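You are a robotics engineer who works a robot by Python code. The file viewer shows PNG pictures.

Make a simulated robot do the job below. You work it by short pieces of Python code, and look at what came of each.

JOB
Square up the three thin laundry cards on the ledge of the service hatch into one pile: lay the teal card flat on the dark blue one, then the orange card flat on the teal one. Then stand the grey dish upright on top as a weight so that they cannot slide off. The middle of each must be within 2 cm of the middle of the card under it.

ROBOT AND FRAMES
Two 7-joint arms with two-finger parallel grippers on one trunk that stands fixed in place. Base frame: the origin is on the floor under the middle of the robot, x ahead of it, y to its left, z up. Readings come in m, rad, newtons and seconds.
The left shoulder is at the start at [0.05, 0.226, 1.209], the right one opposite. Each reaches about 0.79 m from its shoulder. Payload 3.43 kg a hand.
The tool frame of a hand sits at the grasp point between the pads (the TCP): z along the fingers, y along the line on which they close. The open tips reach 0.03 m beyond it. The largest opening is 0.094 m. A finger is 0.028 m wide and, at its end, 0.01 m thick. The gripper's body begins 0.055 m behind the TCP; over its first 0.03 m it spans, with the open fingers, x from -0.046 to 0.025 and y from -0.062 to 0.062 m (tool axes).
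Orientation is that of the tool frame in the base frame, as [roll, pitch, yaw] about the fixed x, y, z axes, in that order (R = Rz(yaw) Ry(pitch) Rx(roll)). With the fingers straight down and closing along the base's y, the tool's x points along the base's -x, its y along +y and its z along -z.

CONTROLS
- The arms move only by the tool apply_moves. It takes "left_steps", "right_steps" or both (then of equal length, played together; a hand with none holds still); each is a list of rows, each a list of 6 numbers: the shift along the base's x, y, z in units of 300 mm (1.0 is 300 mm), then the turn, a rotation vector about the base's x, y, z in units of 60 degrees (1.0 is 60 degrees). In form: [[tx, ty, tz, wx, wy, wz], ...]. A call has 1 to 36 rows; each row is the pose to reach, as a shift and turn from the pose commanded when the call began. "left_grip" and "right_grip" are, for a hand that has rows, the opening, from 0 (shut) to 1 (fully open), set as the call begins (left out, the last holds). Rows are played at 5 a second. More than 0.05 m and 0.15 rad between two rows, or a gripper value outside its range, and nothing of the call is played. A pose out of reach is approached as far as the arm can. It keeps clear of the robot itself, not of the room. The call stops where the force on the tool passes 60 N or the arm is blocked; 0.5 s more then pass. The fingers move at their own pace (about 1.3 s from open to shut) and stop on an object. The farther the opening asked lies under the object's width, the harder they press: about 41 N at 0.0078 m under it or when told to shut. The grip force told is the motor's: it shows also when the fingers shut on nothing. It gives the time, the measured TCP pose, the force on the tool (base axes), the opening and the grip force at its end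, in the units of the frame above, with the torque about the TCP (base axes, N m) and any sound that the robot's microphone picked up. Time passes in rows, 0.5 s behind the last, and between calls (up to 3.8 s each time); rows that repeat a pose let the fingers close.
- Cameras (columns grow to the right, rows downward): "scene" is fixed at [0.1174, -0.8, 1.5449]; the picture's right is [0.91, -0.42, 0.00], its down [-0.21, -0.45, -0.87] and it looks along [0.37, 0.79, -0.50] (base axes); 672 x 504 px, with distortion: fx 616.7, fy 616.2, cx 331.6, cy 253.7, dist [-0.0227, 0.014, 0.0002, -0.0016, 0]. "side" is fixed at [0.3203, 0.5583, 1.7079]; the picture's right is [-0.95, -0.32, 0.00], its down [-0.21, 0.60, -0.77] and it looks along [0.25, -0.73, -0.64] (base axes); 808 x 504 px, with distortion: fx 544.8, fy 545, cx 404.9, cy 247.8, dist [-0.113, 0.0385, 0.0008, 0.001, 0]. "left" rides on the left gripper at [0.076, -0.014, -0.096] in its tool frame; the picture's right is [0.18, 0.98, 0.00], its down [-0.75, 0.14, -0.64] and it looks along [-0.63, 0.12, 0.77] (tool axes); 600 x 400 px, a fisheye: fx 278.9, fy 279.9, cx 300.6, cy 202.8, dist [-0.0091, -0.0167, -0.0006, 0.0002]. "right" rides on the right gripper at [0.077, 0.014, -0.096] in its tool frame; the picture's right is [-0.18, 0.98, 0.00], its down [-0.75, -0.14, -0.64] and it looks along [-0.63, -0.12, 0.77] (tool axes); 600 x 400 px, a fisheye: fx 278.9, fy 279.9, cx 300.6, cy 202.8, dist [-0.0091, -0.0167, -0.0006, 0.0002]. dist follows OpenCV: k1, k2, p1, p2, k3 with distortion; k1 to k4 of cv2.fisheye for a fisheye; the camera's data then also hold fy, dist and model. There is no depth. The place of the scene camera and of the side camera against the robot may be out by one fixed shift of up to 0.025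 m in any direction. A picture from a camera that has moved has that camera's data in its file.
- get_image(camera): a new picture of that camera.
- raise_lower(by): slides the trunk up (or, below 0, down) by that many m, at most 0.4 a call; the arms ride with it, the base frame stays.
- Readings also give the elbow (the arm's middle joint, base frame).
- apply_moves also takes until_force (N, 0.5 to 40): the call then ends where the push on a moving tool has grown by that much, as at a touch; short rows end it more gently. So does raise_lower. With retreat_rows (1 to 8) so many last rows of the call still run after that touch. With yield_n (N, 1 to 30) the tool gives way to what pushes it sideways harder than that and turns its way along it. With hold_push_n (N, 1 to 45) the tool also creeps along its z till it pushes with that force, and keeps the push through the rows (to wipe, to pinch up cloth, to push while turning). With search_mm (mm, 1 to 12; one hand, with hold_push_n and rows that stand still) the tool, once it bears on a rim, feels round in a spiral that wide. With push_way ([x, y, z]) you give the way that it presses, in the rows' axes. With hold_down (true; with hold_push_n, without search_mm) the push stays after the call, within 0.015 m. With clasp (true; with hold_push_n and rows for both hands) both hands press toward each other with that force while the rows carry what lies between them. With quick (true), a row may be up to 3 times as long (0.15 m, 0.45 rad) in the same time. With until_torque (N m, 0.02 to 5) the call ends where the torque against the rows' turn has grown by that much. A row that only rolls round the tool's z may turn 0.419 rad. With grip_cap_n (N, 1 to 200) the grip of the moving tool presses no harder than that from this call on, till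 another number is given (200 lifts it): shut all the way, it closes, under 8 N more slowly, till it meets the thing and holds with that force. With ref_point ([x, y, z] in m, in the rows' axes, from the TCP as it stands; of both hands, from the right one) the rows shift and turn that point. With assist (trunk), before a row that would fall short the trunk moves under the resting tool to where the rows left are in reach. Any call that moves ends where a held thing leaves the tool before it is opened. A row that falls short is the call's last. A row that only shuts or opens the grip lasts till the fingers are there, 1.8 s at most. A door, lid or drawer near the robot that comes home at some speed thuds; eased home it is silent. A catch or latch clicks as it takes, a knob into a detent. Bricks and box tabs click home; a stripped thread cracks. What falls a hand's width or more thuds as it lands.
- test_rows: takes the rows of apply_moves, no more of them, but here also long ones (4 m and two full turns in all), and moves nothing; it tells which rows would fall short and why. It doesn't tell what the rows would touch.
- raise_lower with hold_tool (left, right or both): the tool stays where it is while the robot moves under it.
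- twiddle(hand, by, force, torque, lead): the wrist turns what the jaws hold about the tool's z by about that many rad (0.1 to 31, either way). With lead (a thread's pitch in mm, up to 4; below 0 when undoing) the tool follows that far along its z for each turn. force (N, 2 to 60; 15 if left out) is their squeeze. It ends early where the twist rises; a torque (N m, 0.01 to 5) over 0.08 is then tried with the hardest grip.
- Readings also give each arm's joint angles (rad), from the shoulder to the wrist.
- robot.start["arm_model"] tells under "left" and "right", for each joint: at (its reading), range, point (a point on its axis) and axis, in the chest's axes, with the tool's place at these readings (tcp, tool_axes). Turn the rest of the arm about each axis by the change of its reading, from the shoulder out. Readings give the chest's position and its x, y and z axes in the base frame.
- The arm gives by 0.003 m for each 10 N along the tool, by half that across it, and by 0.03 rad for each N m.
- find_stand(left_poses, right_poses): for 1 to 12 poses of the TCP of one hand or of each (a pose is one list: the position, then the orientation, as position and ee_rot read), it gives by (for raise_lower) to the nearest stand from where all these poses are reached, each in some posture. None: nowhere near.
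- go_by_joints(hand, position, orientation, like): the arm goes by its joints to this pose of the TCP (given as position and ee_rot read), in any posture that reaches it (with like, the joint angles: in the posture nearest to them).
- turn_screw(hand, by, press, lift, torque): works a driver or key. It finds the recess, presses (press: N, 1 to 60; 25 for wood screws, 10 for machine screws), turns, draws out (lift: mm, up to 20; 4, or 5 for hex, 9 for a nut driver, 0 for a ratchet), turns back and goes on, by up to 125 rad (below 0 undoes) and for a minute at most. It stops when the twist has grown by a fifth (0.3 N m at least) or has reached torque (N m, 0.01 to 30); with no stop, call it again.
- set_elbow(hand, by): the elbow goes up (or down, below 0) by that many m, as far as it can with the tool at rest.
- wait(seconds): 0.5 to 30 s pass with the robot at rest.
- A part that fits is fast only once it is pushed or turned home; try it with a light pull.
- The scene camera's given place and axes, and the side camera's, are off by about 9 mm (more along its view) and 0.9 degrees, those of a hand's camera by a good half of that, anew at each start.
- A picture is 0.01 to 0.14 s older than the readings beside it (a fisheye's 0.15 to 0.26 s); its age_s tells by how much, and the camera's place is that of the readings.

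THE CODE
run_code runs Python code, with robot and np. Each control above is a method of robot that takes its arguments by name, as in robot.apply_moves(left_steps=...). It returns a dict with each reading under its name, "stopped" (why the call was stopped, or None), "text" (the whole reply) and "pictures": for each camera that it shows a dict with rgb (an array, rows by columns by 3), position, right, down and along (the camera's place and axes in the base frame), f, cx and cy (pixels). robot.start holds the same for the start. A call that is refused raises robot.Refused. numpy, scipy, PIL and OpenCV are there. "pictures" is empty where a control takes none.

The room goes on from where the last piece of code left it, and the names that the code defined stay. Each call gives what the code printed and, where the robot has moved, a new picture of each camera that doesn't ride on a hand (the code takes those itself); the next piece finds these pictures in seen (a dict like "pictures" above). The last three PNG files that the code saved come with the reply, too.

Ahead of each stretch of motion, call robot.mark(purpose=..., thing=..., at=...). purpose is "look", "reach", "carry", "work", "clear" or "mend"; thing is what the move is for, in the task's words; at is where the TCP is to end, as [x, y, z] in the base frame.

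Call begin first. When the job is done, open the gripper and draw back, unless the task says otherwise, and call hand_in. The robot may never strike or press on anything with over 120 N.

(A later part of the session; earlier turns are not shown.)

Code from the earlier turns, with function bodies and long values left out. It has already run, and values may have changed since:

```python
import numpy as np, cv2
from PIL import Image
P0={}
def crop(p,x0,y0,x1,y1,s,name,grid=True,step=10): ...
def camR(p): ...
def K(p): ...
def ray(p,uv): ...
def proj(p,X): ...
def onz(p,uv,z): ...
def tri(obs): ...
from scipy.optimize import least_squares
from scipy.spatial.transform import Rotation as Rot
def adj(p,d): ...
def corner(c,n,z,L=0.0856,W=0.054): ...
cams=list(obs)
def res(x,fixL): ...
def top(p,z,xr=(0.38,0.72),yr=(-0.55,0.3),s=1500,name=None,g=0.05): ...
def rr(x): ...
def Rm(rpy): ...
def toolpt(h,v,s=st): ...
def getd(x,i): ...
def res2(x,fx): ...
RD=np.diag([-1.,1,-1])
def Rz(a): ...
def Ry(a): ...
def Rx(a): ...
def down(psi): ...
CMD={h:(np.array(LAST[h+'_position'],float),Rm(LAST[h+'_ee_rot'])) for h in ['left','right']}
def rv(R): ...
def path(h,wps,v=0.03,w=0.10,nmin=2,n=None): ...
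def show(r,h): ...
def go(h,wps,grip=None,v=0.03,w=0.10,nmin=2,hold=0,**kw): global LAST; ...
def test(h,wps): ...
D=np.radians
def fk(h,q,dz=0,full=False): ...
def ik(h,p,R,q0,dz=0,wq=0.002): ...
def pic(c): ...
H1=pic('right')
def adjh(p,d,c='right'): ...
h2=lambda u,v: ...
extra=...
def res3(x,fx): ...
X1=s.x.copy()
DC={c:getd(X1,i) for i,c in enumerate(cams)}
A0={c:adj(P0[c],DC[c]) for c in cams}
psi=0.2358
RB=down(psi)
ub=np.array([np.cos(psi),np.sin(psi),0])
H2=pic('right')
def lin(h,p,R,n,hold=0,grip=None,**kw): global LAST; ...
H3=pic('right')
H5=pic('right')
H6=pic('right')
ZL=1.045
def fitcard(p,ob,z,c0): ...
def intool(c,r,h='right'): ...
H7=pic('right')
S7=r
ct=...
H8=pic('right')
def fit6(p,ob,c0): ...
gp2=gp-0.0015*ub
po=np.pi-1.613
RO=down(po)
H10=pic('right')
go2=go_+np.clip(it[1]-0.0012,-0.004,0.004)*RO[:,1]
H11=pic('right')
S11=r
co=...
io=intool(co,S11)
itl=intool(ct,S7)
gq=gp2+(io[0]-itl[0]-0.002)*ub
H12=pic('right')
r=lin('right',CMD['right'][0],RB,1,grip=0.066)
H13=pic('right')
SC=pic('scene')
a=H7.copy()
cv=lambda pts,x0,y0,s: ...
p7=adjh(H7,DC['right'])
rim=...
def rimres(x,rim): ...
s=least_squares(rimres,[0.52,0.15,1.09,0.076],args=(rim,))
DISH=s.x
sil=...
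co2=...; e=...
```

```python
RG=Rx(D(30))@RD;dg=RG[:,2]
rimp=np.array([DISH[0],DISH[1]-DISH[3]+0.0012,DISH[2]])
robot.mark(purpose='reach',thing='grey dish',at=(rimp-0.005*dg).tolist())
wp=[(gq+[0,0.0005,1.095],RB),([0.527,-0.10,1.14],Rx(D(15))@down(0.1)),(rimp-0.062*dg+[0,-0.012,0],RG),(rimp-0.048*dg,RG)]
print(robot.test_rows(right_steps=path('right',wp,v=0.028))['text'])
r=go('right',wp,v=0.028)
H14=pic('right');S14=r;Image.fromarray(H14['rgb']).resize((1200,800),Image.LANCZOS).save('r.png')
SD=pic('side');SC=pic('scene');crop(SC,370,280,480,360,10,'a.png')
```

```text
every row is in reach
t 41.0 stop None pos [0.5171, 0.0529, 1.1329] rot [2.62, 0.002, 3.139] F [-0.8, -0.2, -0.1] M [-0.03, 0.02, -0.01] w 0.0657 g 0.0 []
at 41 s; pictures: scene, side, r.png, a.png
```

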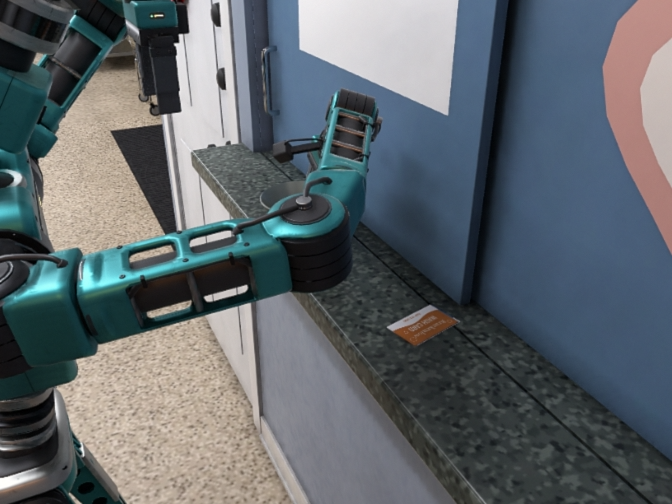

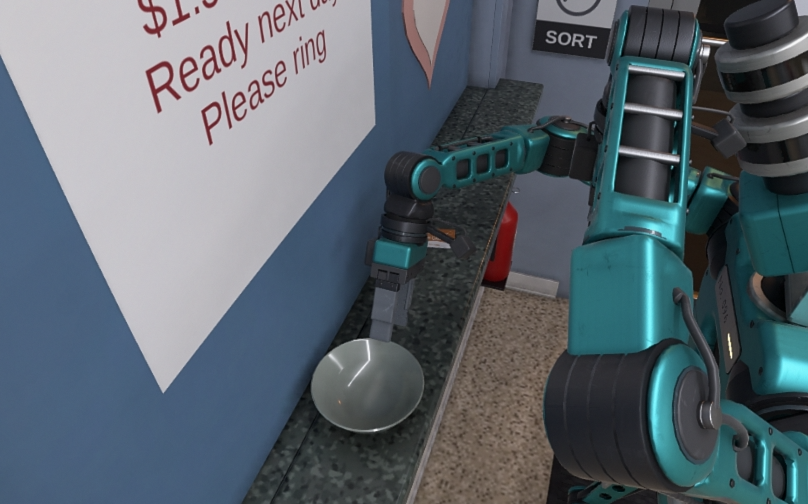

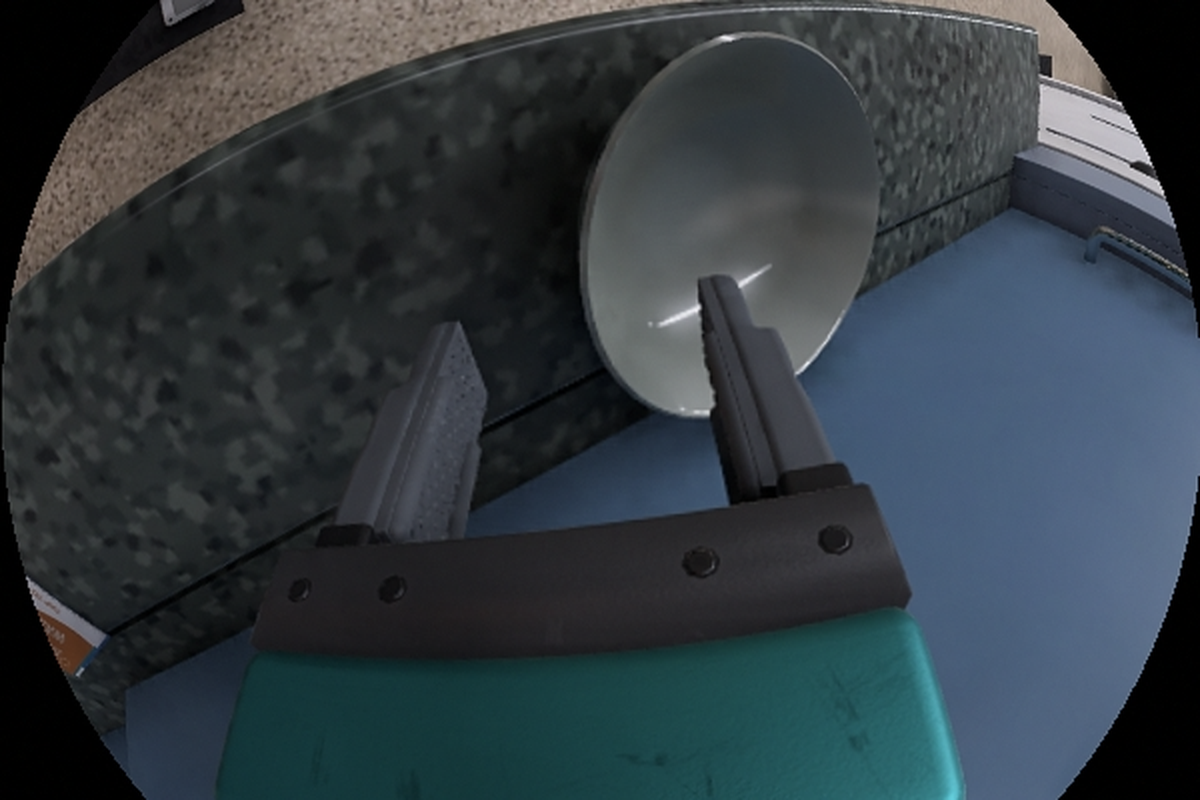

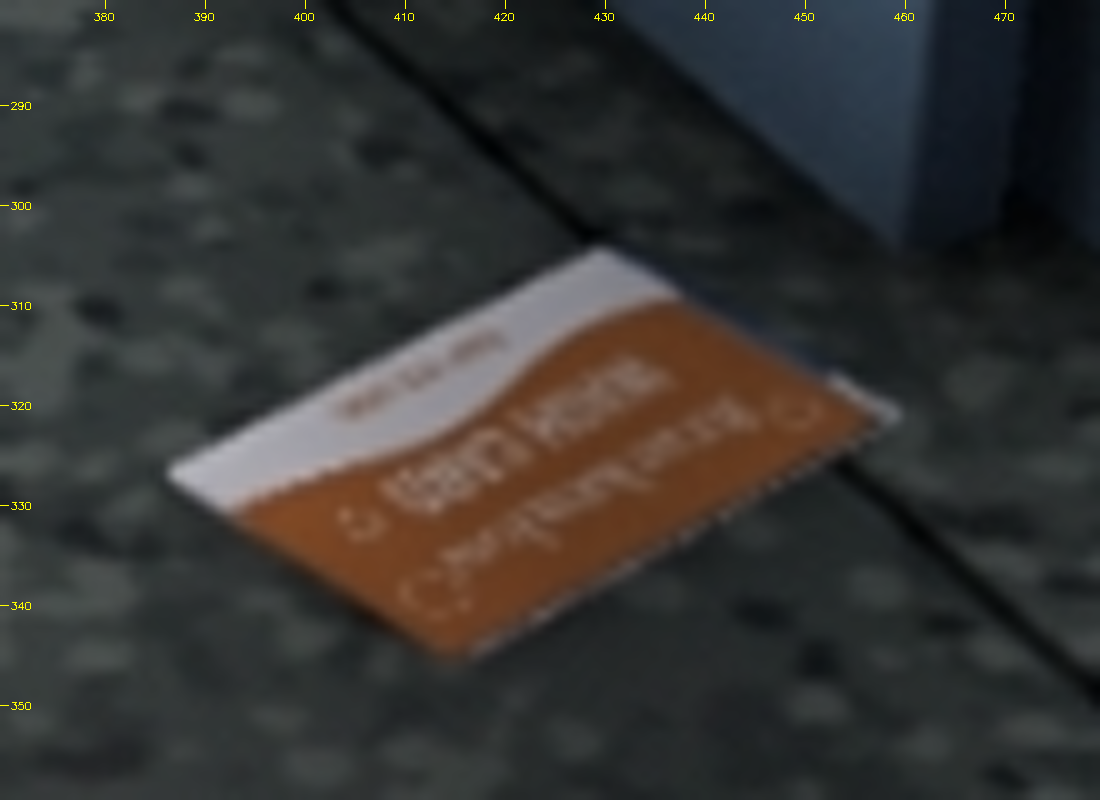

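```python
p14=adjh(H14,DC['right'])
r14=(p14,cv([(580,260),(592,185),(640,97),(750,31),(830,60),(879,190),(858,295),(810,368),(690,417),(630,390),(592,325)],0,0,2))
s=least_squares(rimres,DISH,args=(rim+[r14],));print(s.x,(s.fun*1000).round(1));DISH=s.x
s=least_squares(rimres,DISH,args=([rim[1],r14],));print(s.x,(s.fun*1000).round(1))
for p,uv in [(p14,[h2(648,326),h2(772,265)]),(p7,[(546,233.5),(553,258)]),(A0['side'],[(369,360)])]:
    print(np.linalg.norm(onz(p,uv,1.048)[:,:2]-DISH[:2],axis=1))
```

```text
[0.5195 0.1535 1.0911 0.0763] [-1.4 -1.   1.1  0.9  0.6 -3.1 -0.9  1.3  1.2 -0.6  1.6  2.3  2.   1.6
  0.9 -0.5 -0.5 -1.8 -1.  -0.9 -2.7  1.1 -2.8  0.4  1.3  0.4 -1.8  0.8
  0.5 -0.1 -2.3  0.3 -0.4 -1.  -2.3 -1.8 -1.7 -0.2  4.7  6.1  1.  -0.3
 -1.1]
[0.5217 0.1572 1.0889 0.078 ] [ 1.8  2.   1.4  0.8 -0.1 -1.7 -1.6 -2.7 -1.4 -0.6 -1.9  2.6  0.8  0.3
 -1.2 -1.5 -2.4 -2.3  2.5  4.3  0.6  0.2 -0.1]
[0.0562 0.0653]
[0.0839 0.1612]
[0.0697]
at 41 s; pictures: none, as the robot has not moved
```

```python
extra2=extra+[(H2,{'bBL':h2(487,326),'bTL':h2(671,295),'tTR':h2(1030,312),'tBR':h2(1116,293),'tBL':h2(1074,446),'tTL':h2(995,475),'oBL':h2(110,75),'oTL':h2(131,223)}),
(H3,{'bBL':h2(485,336),'bTL':h2(673,305),'tTR':h2(1037,321),'tBR':h2(1124,300),'tBL':h2(1077,455),'oTL':h2(122,231)}),
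(H5,{'oBL':h2(135,190),'oTL':h2(173,333),'oTR':h2(52,333),'tTR':h2(1009,413),'tBR':h2(1095,386),'tBL':h2(1047,512)}),
(H6,{'tTR':h2(471,290),'tBR':h2(661.5,255),'tBL':h2(689.5,474),'tTL':h2(543,492)}),
(H8,{'oBL':h2(139.5,157),'oTL':h2(171,301),'oTR':h2(53,306)}),
(H10,{'oTR':h2(457.5,202.5),'oBR':h2(656.5,161),'oBL':h2(691.5,412.5),'oTL':h2(535.5,436)})]
HP=[P0['right']]+[e[0] for e in extra2]+[H7,H14]
def hp(x,i): return adj(adjh(HP[i],getd(x,3)),x[43+6*i:49+6*i])
def rimpx(p,uv,c):
    X=onz(p,uv,c[2]);a=np.arctan2(X[:,1]-c[1],X[:,0]-c[0]);f=lambda a:proj(p,np.c_[c[0]+c[3]*np.cos(a),c[1]+c[3]*np.sin(a),np.full(len(a),c[2])])
    q=f(a);t=f(a+0.01)-q;t/=np.linalg.norm(t,axis=1)[:,None];d=np.array(uv)-q
    return d[:,0]*t[:,1]-d[:,1]*t[:,0]
def res4(x):
    r=list(res2(x[:39],True));z,L,W=x[:3]; cs={'o':x[3:6],'t':x[6:9],'b':x[9:12]}
    r+=[(z-1.0455)/0.0005]
    for i,(p,ob) in enumerate(extra2):
        q=hp(x,i+1)
        for n,uv in ob.items(): r+=list((proj(q,corner(cs[n[0]],n[1:],z,L,W))[0]-uv)/0.4)
    for i in range(len(HP)): r+=list(x[43+6*i:46+6*i]/0.0007)+list(x[46+6*i:49+6*i]/0.003)
    for p,uv in [(adj(P0['scene'],getd(x,0)),rim[0][1]),(hp(x,len(HP)-2),rim[1][1]),(adj(P0['side'],getd(x,1)),rim[2][1]),(adj(P0['left'],getd(x,2)),rim[3][1]),(hp(x,len(HP)-1),r14[1])]:
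        r+=list(rimpx(p,uv,x[39:43])/0.6)
    return np.array(r)
s=least_squares(res4,np.r_[X1,DISH,np.zeros(6*len(HP))],loss='soft_l1',f_scale=2);X2=s.x
print(s.cost,len(s.fun),X2[:15]);print(X2[15:39].reshape(4,6));print('dish',X2[39:43]);print((s.fun[-43:]*0.6).round(1))
DC={c:getd(X2,i) for i,c in enumerate(cams)};A0={c:adj(P0[c],DC[c]) for c in cams};DISH=X2[39:43]
PC,e=tri([(A0['scene'],(459.8,305.5)),(adjh(H1,DC['right']),h2(631,453)),(adjh(H6,DC['right']),h2(153,437)),(adjh(H2,DC['right']),h2(607,485)),(adjh(H13,DC['right']),h2(614,509))]);print('panel',PC,e)
co2,e=fitcard(adjh(H13,DC['right']),{'TR':h2(449,214),'BR':h2(657,170),'BL':h2(691,431),'TL':h2(533,453.5)},X2[0]+0.0016,[0.54,-0.22,3.38]);print(co2,e)
print(fitcard(A0['scene'],dict(zip(['BR','TR','BL'],cv([(163,474),(452,662),(598,245)],370,280,10))),X2[0]+0.0016,[0.54,-0.22,3.38]))
```

```text
99.44902342324289 313 [ 1.0448  0.086   0.054   0.479  -0.4157 -1.6168  0.5629 -0.023   3.4709
  0.5871 -0.2113  0.2284  0.0088 -0.0045 -0.0077]
[[ 0.0011  0.012   0.0071  0.01   -0.0019 -0.0108]
 [ 0.0009 -0.016  -0.0106  0.016  -0.0017 -0.0043]
 [ 0.0009 -0.001  -0.001   0.0048  0.009  -0.0052]
 [-0.0063  0.0061  0.0073  0.0094  0.0061 -0.0035]]
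dish [0.5184 0.1499 1.0943 0.0748]
[ 0.4  0.3 -0.5 -0.5 -0.6  0.7 -0.1 -0.7 -0.5 -0.2  0.4 -0.4 -0.2 -0.2
  0.   0.7 -0.4  0.5 -0.2 -0.1  0.5 -0.5  0.5 -0.5 -0.  -0.7  0.2  0.
 -0.3 -0.5  0.3 -0.4 -1.1 -0.6  1.  -0.1  0.2  0.9 -0.7 -1.5  0.4  0.5
  0.5]
panel [ 0.6113 -0.2086  1.05  ] [array([-0.2, -1.3]), array([-0.7, -0.8]), array([ 1.2, -0.6]), array([-0.4,  0.6]), array([-1.2, -0.4])]
[ 0.54   -0.2203  3.3746] 0.7331164152507199
(array([ 0.5394, -0.2217,  3.3777]), np.float64(0.46333571020738873))
at 41 s; pictures: none, as the robot has not moved
```

```python
rimp=np.array([DISH[0],DISH[1]-DISH[3]+0.0015,DISH[2]])
gd=rimp-0.005*dg
r=go('right',[(gd,RG)],grip=0.022,v=0.008,until_force=6)
if not r['stopped']:
    r=lin('right',gd,RG,1,hold=2,grip=0.0,grip_cap_n=32)
H15=pic('right');S15=r;Image.fromarray(H15['rgb']).resize((1200,800),Image.LANCZOS).save('r.png')
```

```text
t 43.2 stop None pos [0.5193, 0.0738, 1.0979] rot [2.62, 0.0, 3.139] F [-0.2, 0.1, 0.5] M [-0.04, 0.01, -0.02] w 0.0373 g 0.2 []
t 45.0 stop None pos [0.5185, 0.0733, 1.0977] rot [2.62, 0.0, 3.139] F [-0.3, 2.2, 1.2] M [0.01, -0.02, -0.01] w 0.0061 g 37.9 [('left_mean force', [0.08, 0.22, -0.1]), ('right_mean force', [0.09, 0.44, 0.34])]
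at 45 s; pictures: scene, side, r.png
```

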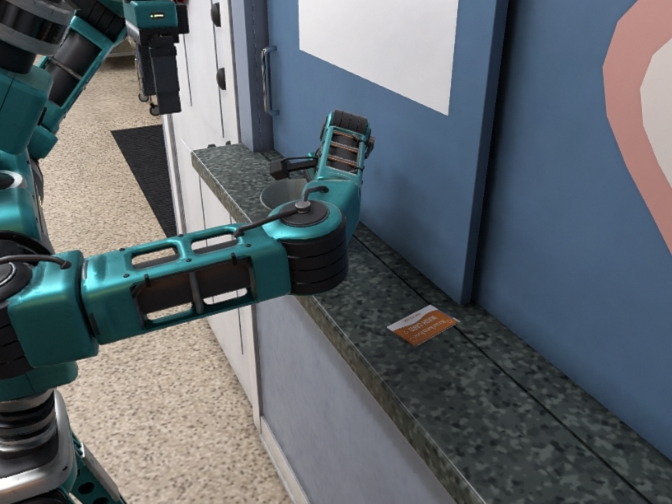

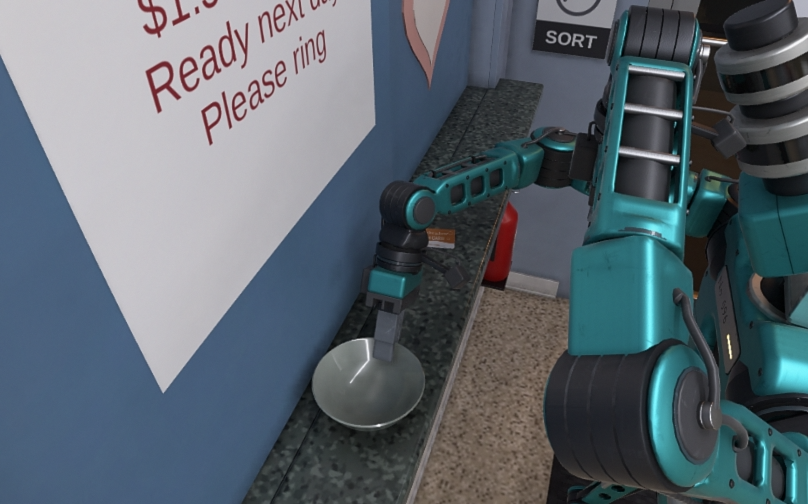

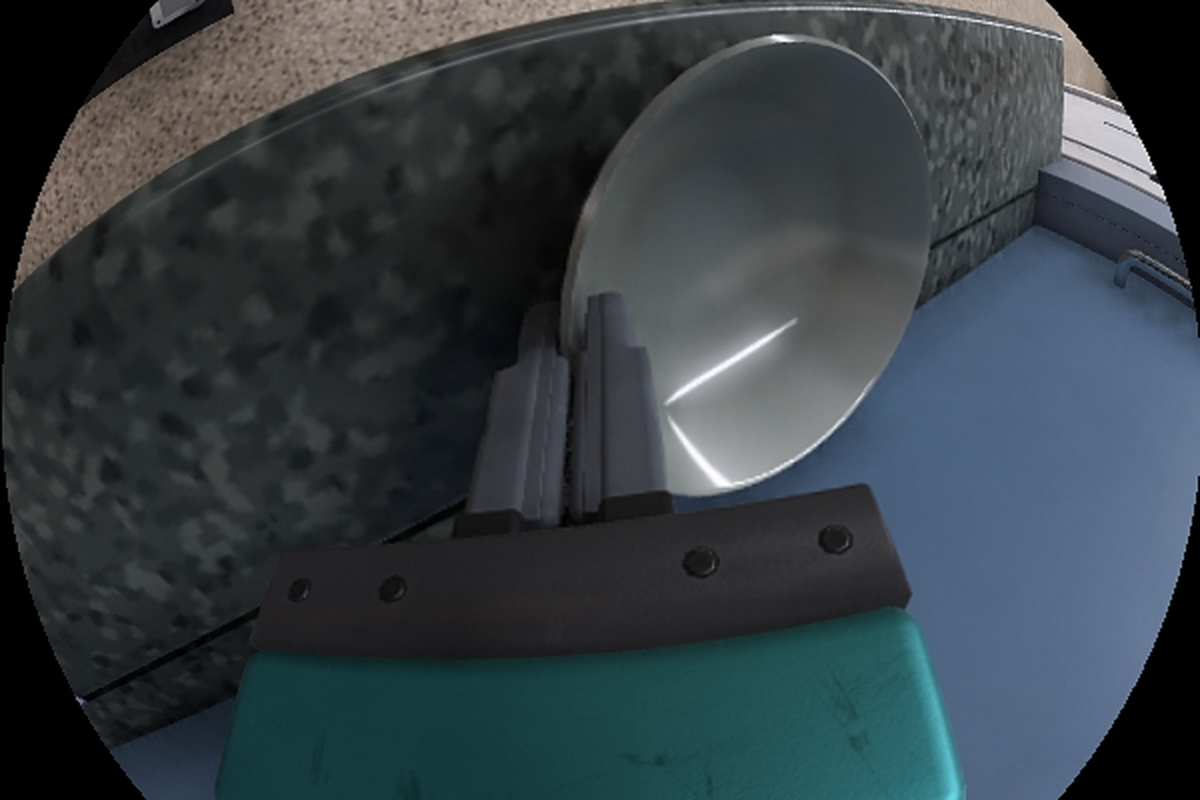

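```python
def edgepts(p,c,n,R,angs,w=5):
    im=cv2.GaussianBlur(p['rgb'].astype(np.float32),(0,0),0.6)
    e1=np.cross([0,1,0],n);e1/=np.linalg.norm(e1);e2=np.cross(n,e1)
    f=lambda a:proj(p,c+R*(np.outer(np.cos(a),e1)+np.outer(np.sin(a),e2)))
    return f(angs)
def fitrim(obs,c0,R=0.0748):
    A=np.linspace(0,2*np.pi,1441)
    def f(x):
        n=Rot.from_rotvec([x[3],x[4],0]).apply([0,0,1]);r=[]
        for p,uv in obs:
            q=edgepts(p,x[:3],n,R,A)
            for u in uv:
                i=min(np.argmin(np.linalg.norm(q-u,axis=1)),len(A)-2);t=q[i+1]-q[i];t/=np.linalg.norm(t);d=u-q[i];r.append(d[0]*t[1]-d[1]*t[0])
        return r
    s=least_squares(f,np.r_[c0,0,0],diff_step=None,x_scale=[.01,.01,.01,.1,.1]);return s.x,s.fun.round(1)
uv15=cv([(560,330),(572,240),(610,155),(680,77),(785,33),(870,65),(932,205),(915,305),(870,392),(800,460),(700,497)],0,0,2)
x15,e=fitrim([(adjh(H15,DC['right']),uv15),(A0['side'],[(312,383),(424.5,383),(368,428.5)])],DISH[:3]);print(x15,np.degrees(x15[3:]),e)
tl=float(np.clip(x15[3],0,D(5)))*0.7
RP=Rx(-tl)@RG
off=Rx(-tl)@(x15[:3]-np.array(S15['right_position']));print(off)
hv=np.array([0.526,-0.222,DISH[2]+0.0024+0.014])-off;print(hv)
robot.mark(purpose='carry',thing='grey dish',at=(hv+[0.004,0,-0.014]).tolist())
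wp=[(gd+[0,-0.001,0.018],RG),([0.519,-0.11,gd[2]+0.04],RP),(hv+[-0.002,0.01,0.013],RP),(hv,RP)]
print(robot.test_rows(right_steps=path('right',wp,v=0.024))['text'])
r=go('right',wp,v=0.024)
H16=pic('right');S16=r;Image.fromarray(H16['rgb']).resize((1200,800),Image.LANCZOS).save('r.png')
SD=pic('side');SC=pic('scene');crop(SC,340,230,500,370,7,'a.png');crop(SD,370,160,500,280,8,'b.png')
```

```text
[ 0.5189  0.1468  1.0961  0.0543 -0.0056] [ 3.1098 -0.3214] [-0.1 -0.4  0.2  1.1 -0.5  0.8 -0.3 -0.1 -0.4  0.   0.2  1.8 -0.6 -0.8]
[ 0.0004  0.0734 -0.0044]
[ 0.5256 -0.2954  1.1152]
every row is in reach
t 49.6 stop None pos [0.5256, -0.2978, 1.1145] rot [2.657, -0.002, 3.14] F [0.1, -0.5, -2.4] M [-0.13, -0.04, 0.04] w 0.006 g 37.2 []
at 50 s; pictures: scene, side, r.png, a.png, b.png
```

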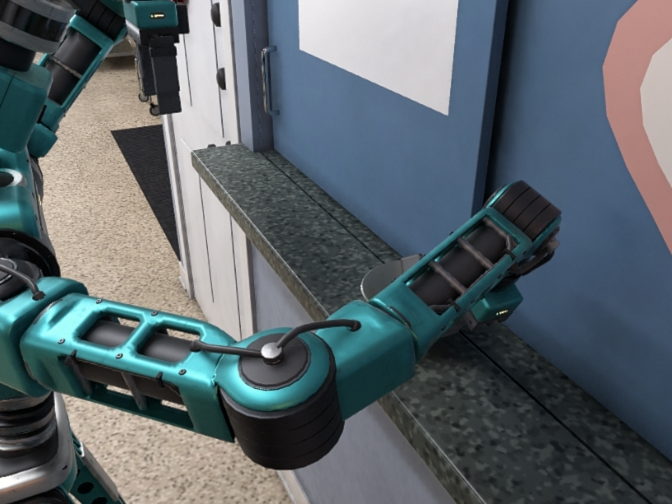

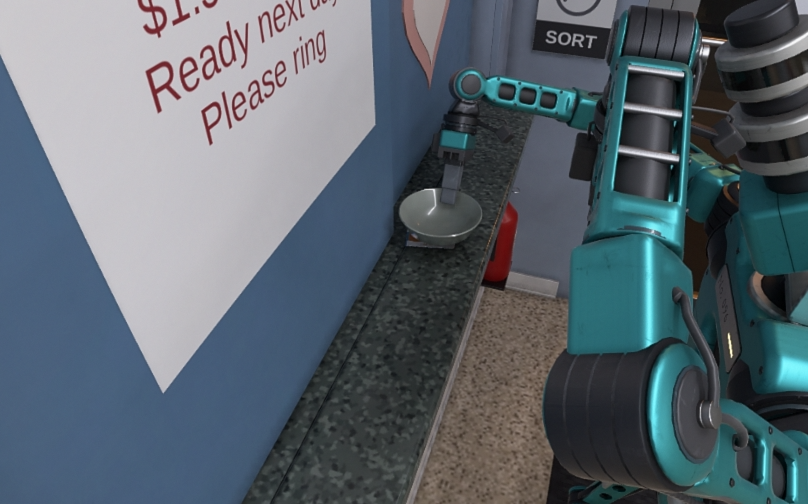

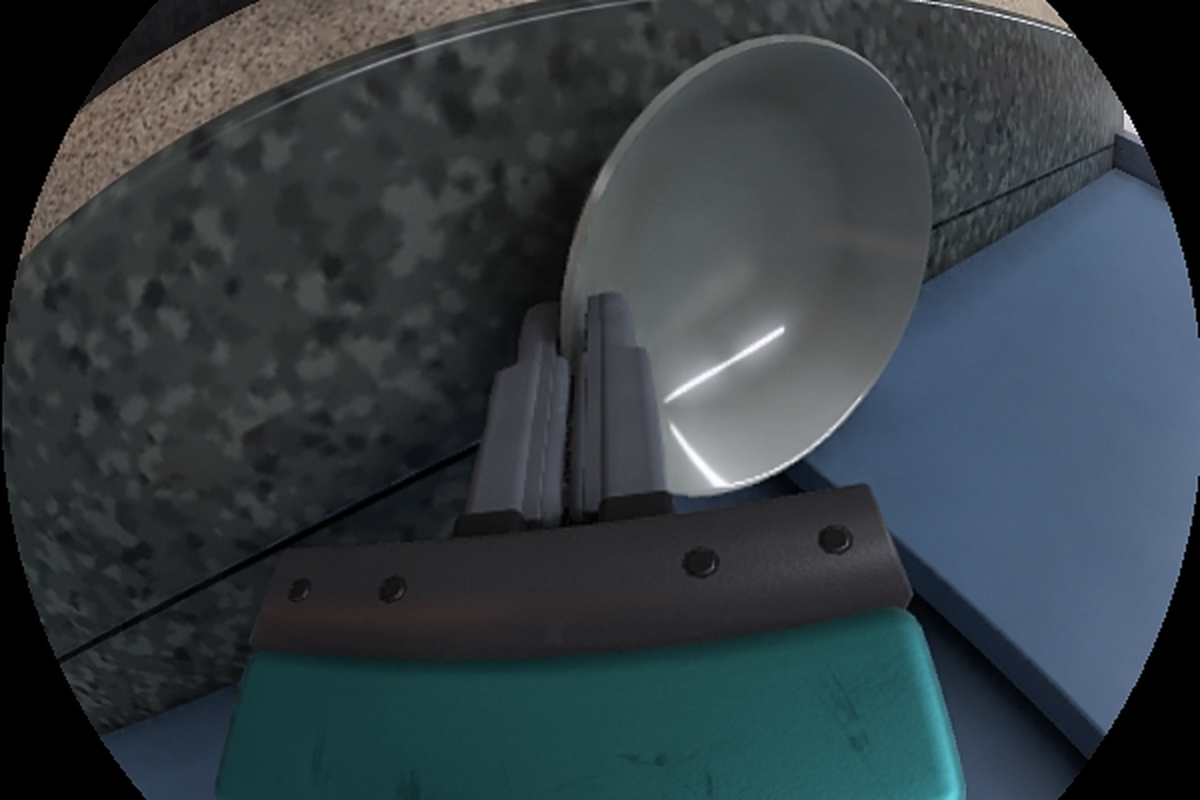

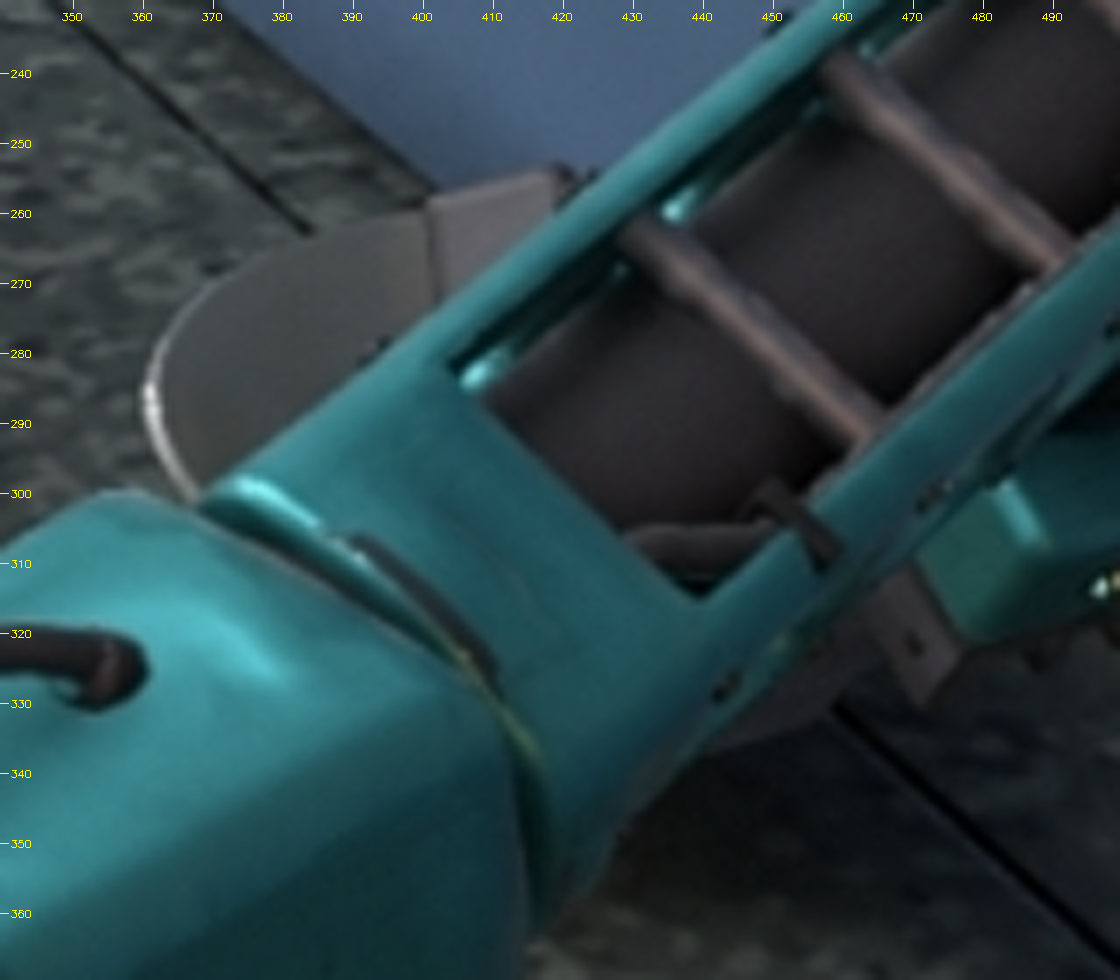

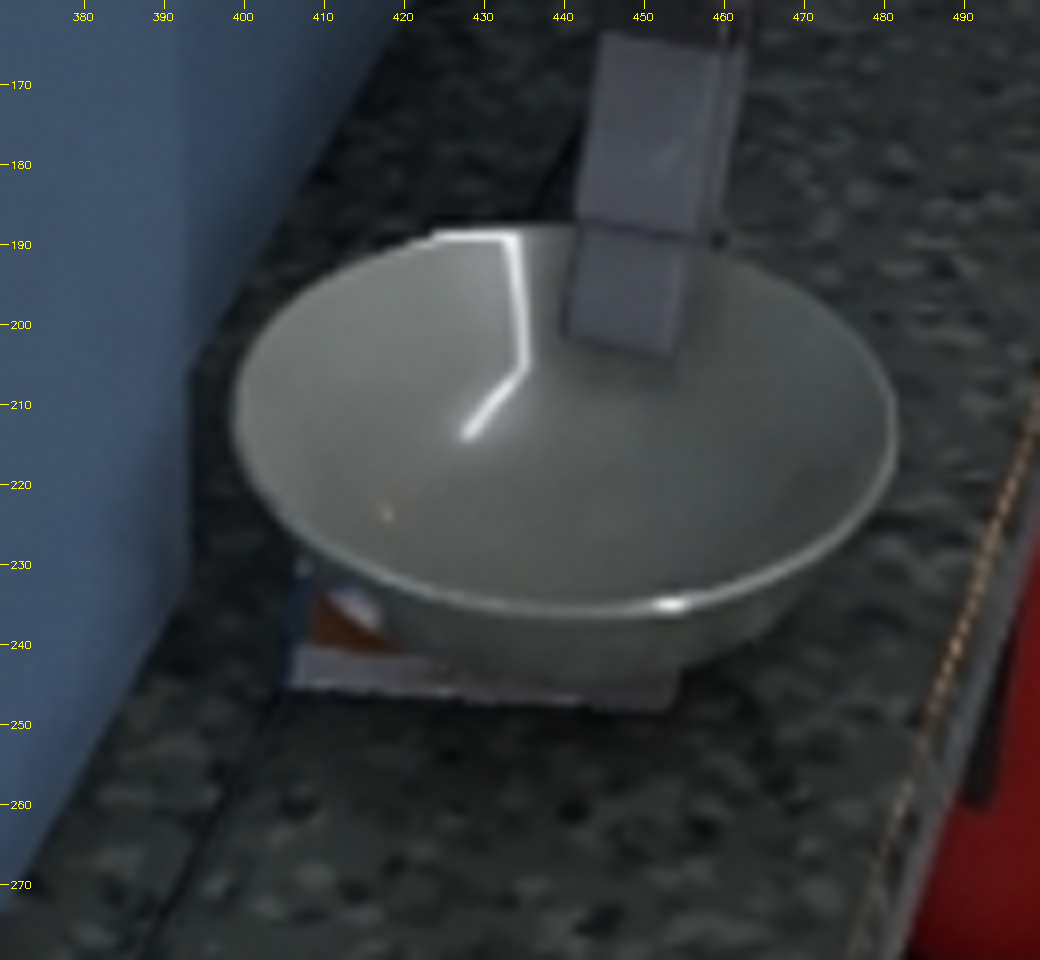

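```python
uv16=cv([(560,330),(572,240),(610,155),(680,77),(790,34),(870,65),(932,205),(915,305),(870,392),(800,460),(700,497)],0,0,2)
sdu=cv([(229,410),(300,295),(440,231),(560,226),(800,295),(899,430),(830,548),(690,610),(560,618),(400,592),(280,520)],370,160,8)
scu=cv([(142,400),(165,475),(175,315),(310,236),(420,208)],340,230,7)
for ob in [[(adjh(H16,DC['right']),uv16)],[(A0['side'],sdu),(A0['scene'],scu)],[(adjh(H16,DC['right']),uv16),(A0['side'],sdu),(A0['scene'],scu)]]:
    x16,e=fitrim(ob,[0.526,-0.222,1.11]);print(x16,np.degrees(x16[3:]),e,'gap',np.linalg.norm(x16[:2]-PC[:2])-0.0748)
```

```text
[ 0.5252 -0.2226  1.1091  0.024  -0.0033] [ 1.3775 -0.1867] [ 0.1 -0.4  0.   0.6 -0.7  0.4 -0.1  0.2 -0.3  0.   0.1] gap 0.012466373147316176
[ 0.5253 -0.2222  1.1095  0.0145 -0.0072] [ 0.8332 -0.4105] [ 0.2  0.4 -0.5  0.   0.4 -0.1  0.4 -0.   0.2 -0.3 -0.  -0.1 -0.1 -0.1
  0.4 -0.3] gap 0.012301412788912669
[ 0.5252 -0.2226  1.1091  0.0218 -0.0048] [ 1.2513 -0.2743] [-0.1 -0.5 -0.   0.7 -0.6  0.3 -0.2  0.1 -0.2  0.1  0.2  0.1  0.1 -0.9
 -0.3  0.2  0.1  0.3 -0.2  0.  -0.5 -0.2 -0.1 -0.  -0.2  0.3 -0.4] gap 0.012495863435768473
at 50 s; pictures: none, as the robot has not moved
```

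```python
RP2=Rot.from_rotvec([-0.019,0.004,0]).as_matrix()@RP
tg=hv+[0.0078,0.0008,0]
r=go('right',[(tg+[0,0,-0.005],RP2),(tg+[0,0,-0.015],RP2)],v=0.0015,until_force=2.5)
print(r['text'])
H17=pic('right');S17=r;Image.fromarray(H17['rgb']).resize((1200,800),Image.LANCZOS).save('r.png')
SD=pic('side');crop(SD,370,160,500,280,8,'b.png')
```

```text
t 53.4 stop stopped in row 16 (right hand): the force on the tool changed by as much as was asked; the commanded pose now lies on the row's line, as far along as the tool got pos [0.5338, -0.2945, 1.1016] rot [2.673, -0.001, -3.142] F [-1.0, 0.2, -1.0] M [-0.11, -0.05, -0.01] w 0.0061 g 37.5 []
time: 53.4
left_position: [0.2781, 0.06, 1.346]
left_ee_rot: [-3.139, 0.001, -3.141]
left_contact_force: [0.1, -0.2, -0.7]
left_moment: [0.05, 0.0, 0.03]
left_gripper_width: 0.0942
left_grip_force: 0.1
left_joint angles: [2.304, 0.394, -1.279, 1.672, -0.768, 1.976, -1.583]
left_elbow: [0.2613, 0.3277, 1.4074]
right_position: [0.5338, -0.2945, 1.1016]
right_ee_rot: [2.673, -0.001, -3.142]
right_contact_force: [-1.0, 0.2, -1.0]
right_moment: [-0.11, -0.05, -0.01]
right_gripper_width: 0.0061
right_grip_force: 37.5
right_joint angles: [1.607, 0.906, -1.417, 1.229, 1.974, -1.592, 0.367]
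right_elbow: [0.2528, -0.4544, 1.2182]
right joints allow a turn about the tool's z of: [2.618, -3.316]
trunk travel left (down, up): [-0.237, 0.029]
chest position: [0.0002, 0.0008, 1.2095]
chest axes: [[1.0, 0.0, -0.0001], [0.0, 1.0, 0.0], [0.0001, 0.0, 1.0]]
stopped in row 16 (right hand): the force on the tool changed by as much as was asked; the commanded pose now lies on the row's line, as far along as the tool got
at 53 s; pictures: scene, side, r.png, b.png
```

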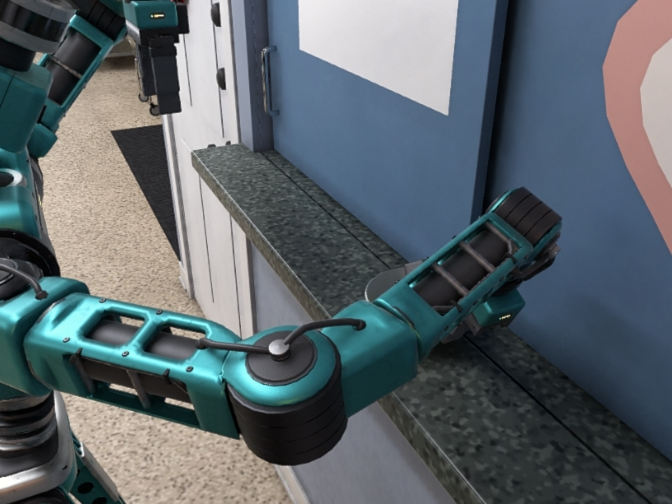

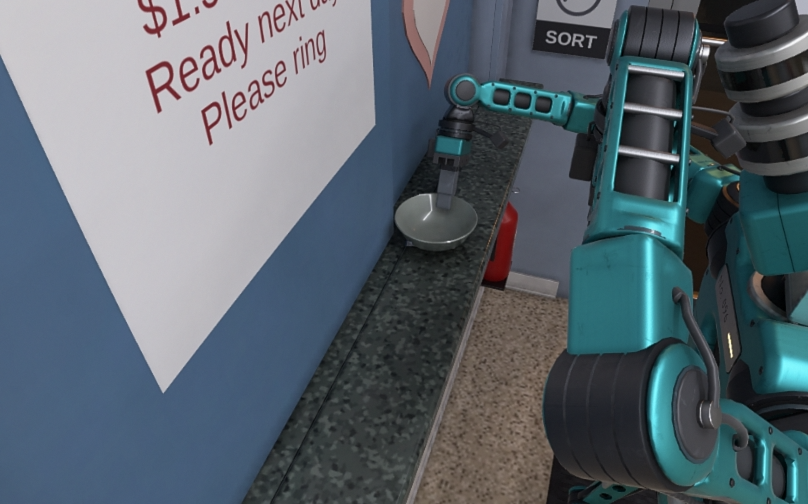

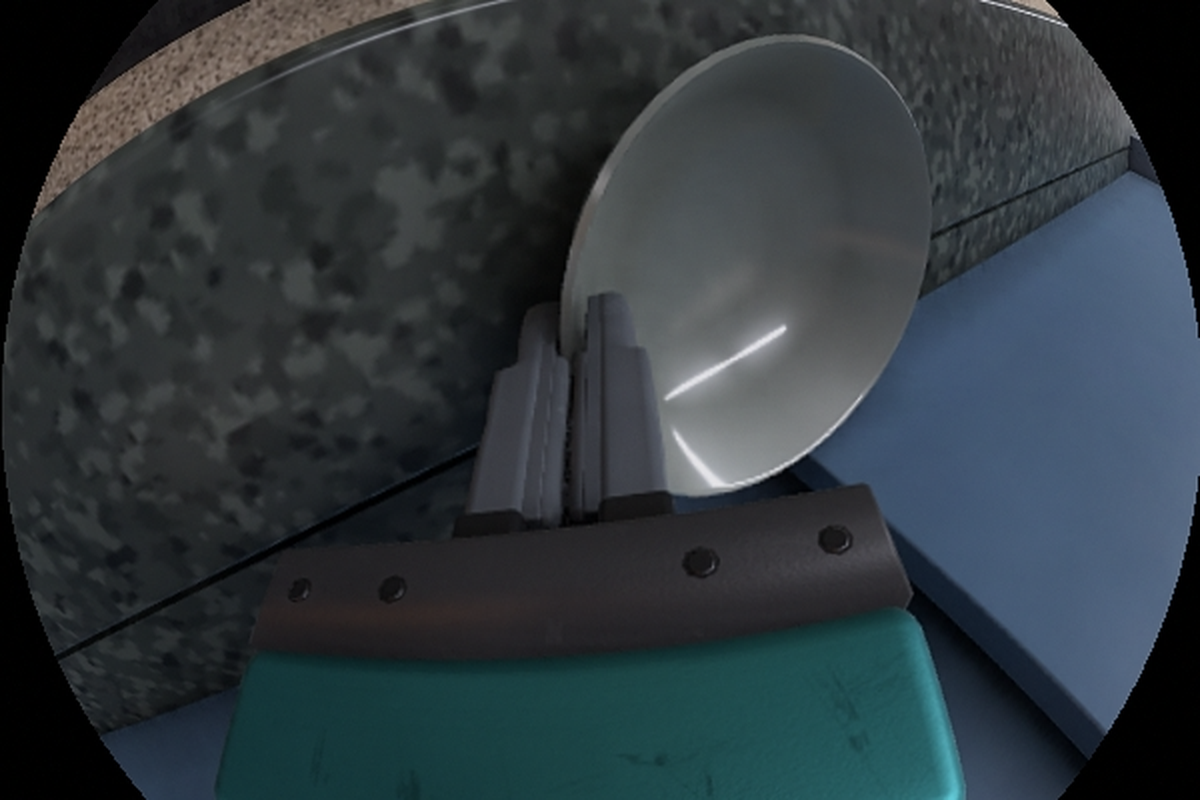

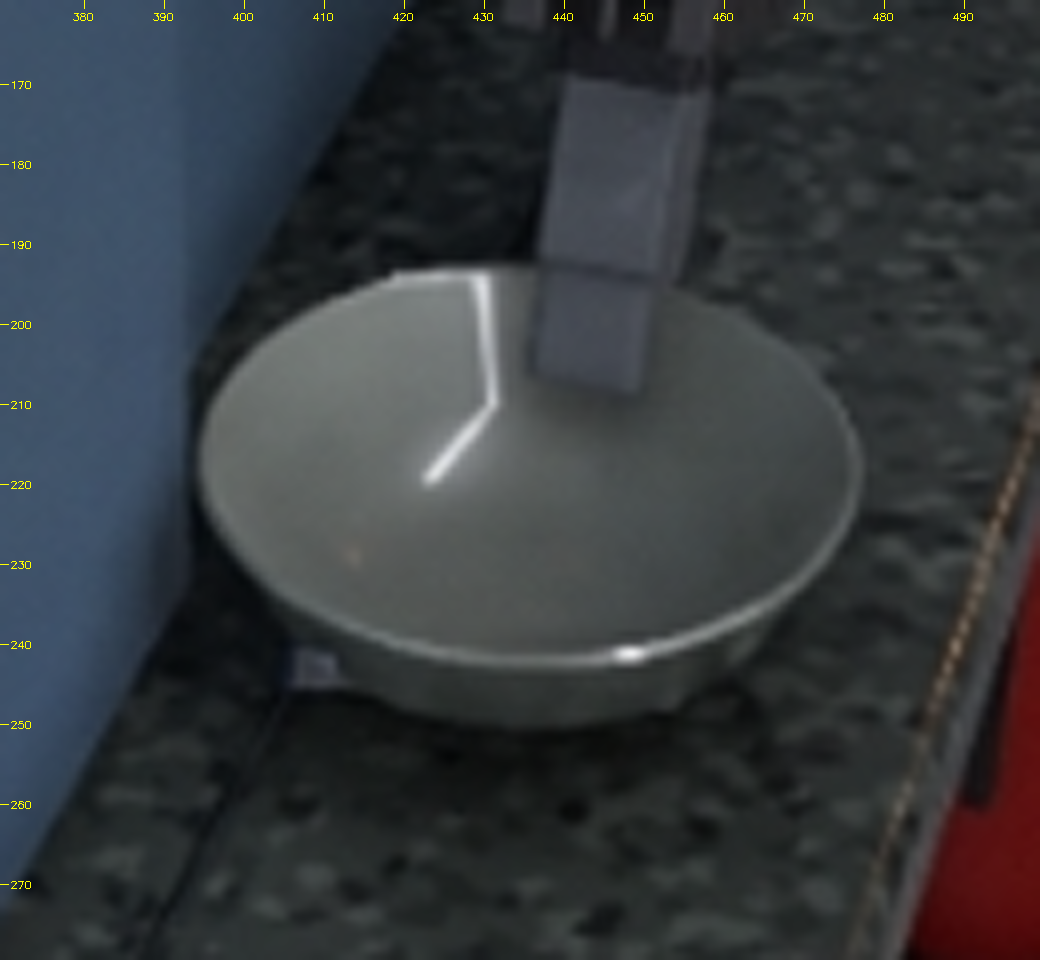

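```python
pe=np.array([0.43,-0.35,1.21])
robot.mark(purpose='clear',thing='grey dish',at=pe.tolist())
p0=CMD['right'][0].copy()
r=lin('right',p0,RP2,1,grip=0.026)
if r['right_gripper_width']>0.018:
    dz=RP2[:,2]
    wp=[(p0-0.02*dz,RP2),(p0-0.045*dz,RP2),(pe,Rx(D(15))@RD)]
    r=go('right',wp,v=0.02)
H18=pic('right');S18=r;Image.fromarray(H18['rgb']).resize((1200,800),Image.LANCZOS).save('r.png')
SD=pic('side');SC=pic('scene');LF=pic('left')
br=lambda p:dict(p,rgb=(255*(p['rgb']/255.)**0.6).astype(np.uint8))
crop(br(SD),370,160,500,280,8,'b.png');crop(br(LF),70,130,200,250,7,'a.png')
```

```text
t 54.1 stop None pos [0.5339, -0.2943, 1.1018] rot [2.673, -0.001, -3.14] F [-0.7, 0.3, 0.1] M [-0.03, 0.02, 0.01] w 0.0261 g 0.0 [('left_mean force', [0.29, 0.15, 0.08]), ('right_mean force', [-0.28, 0.08, -0.59])]
t 56.7 stop None pos [0.4292, -0.35, 1.2103] rot [2.88, 0.004, 3.14] F [0.0, 0.8, -0.1] M [0.03, -0.01, -0.03] w 0.0261 g 0.0 []
at 57 s; pictures: scene, side, r.png, b.png, a.png
```

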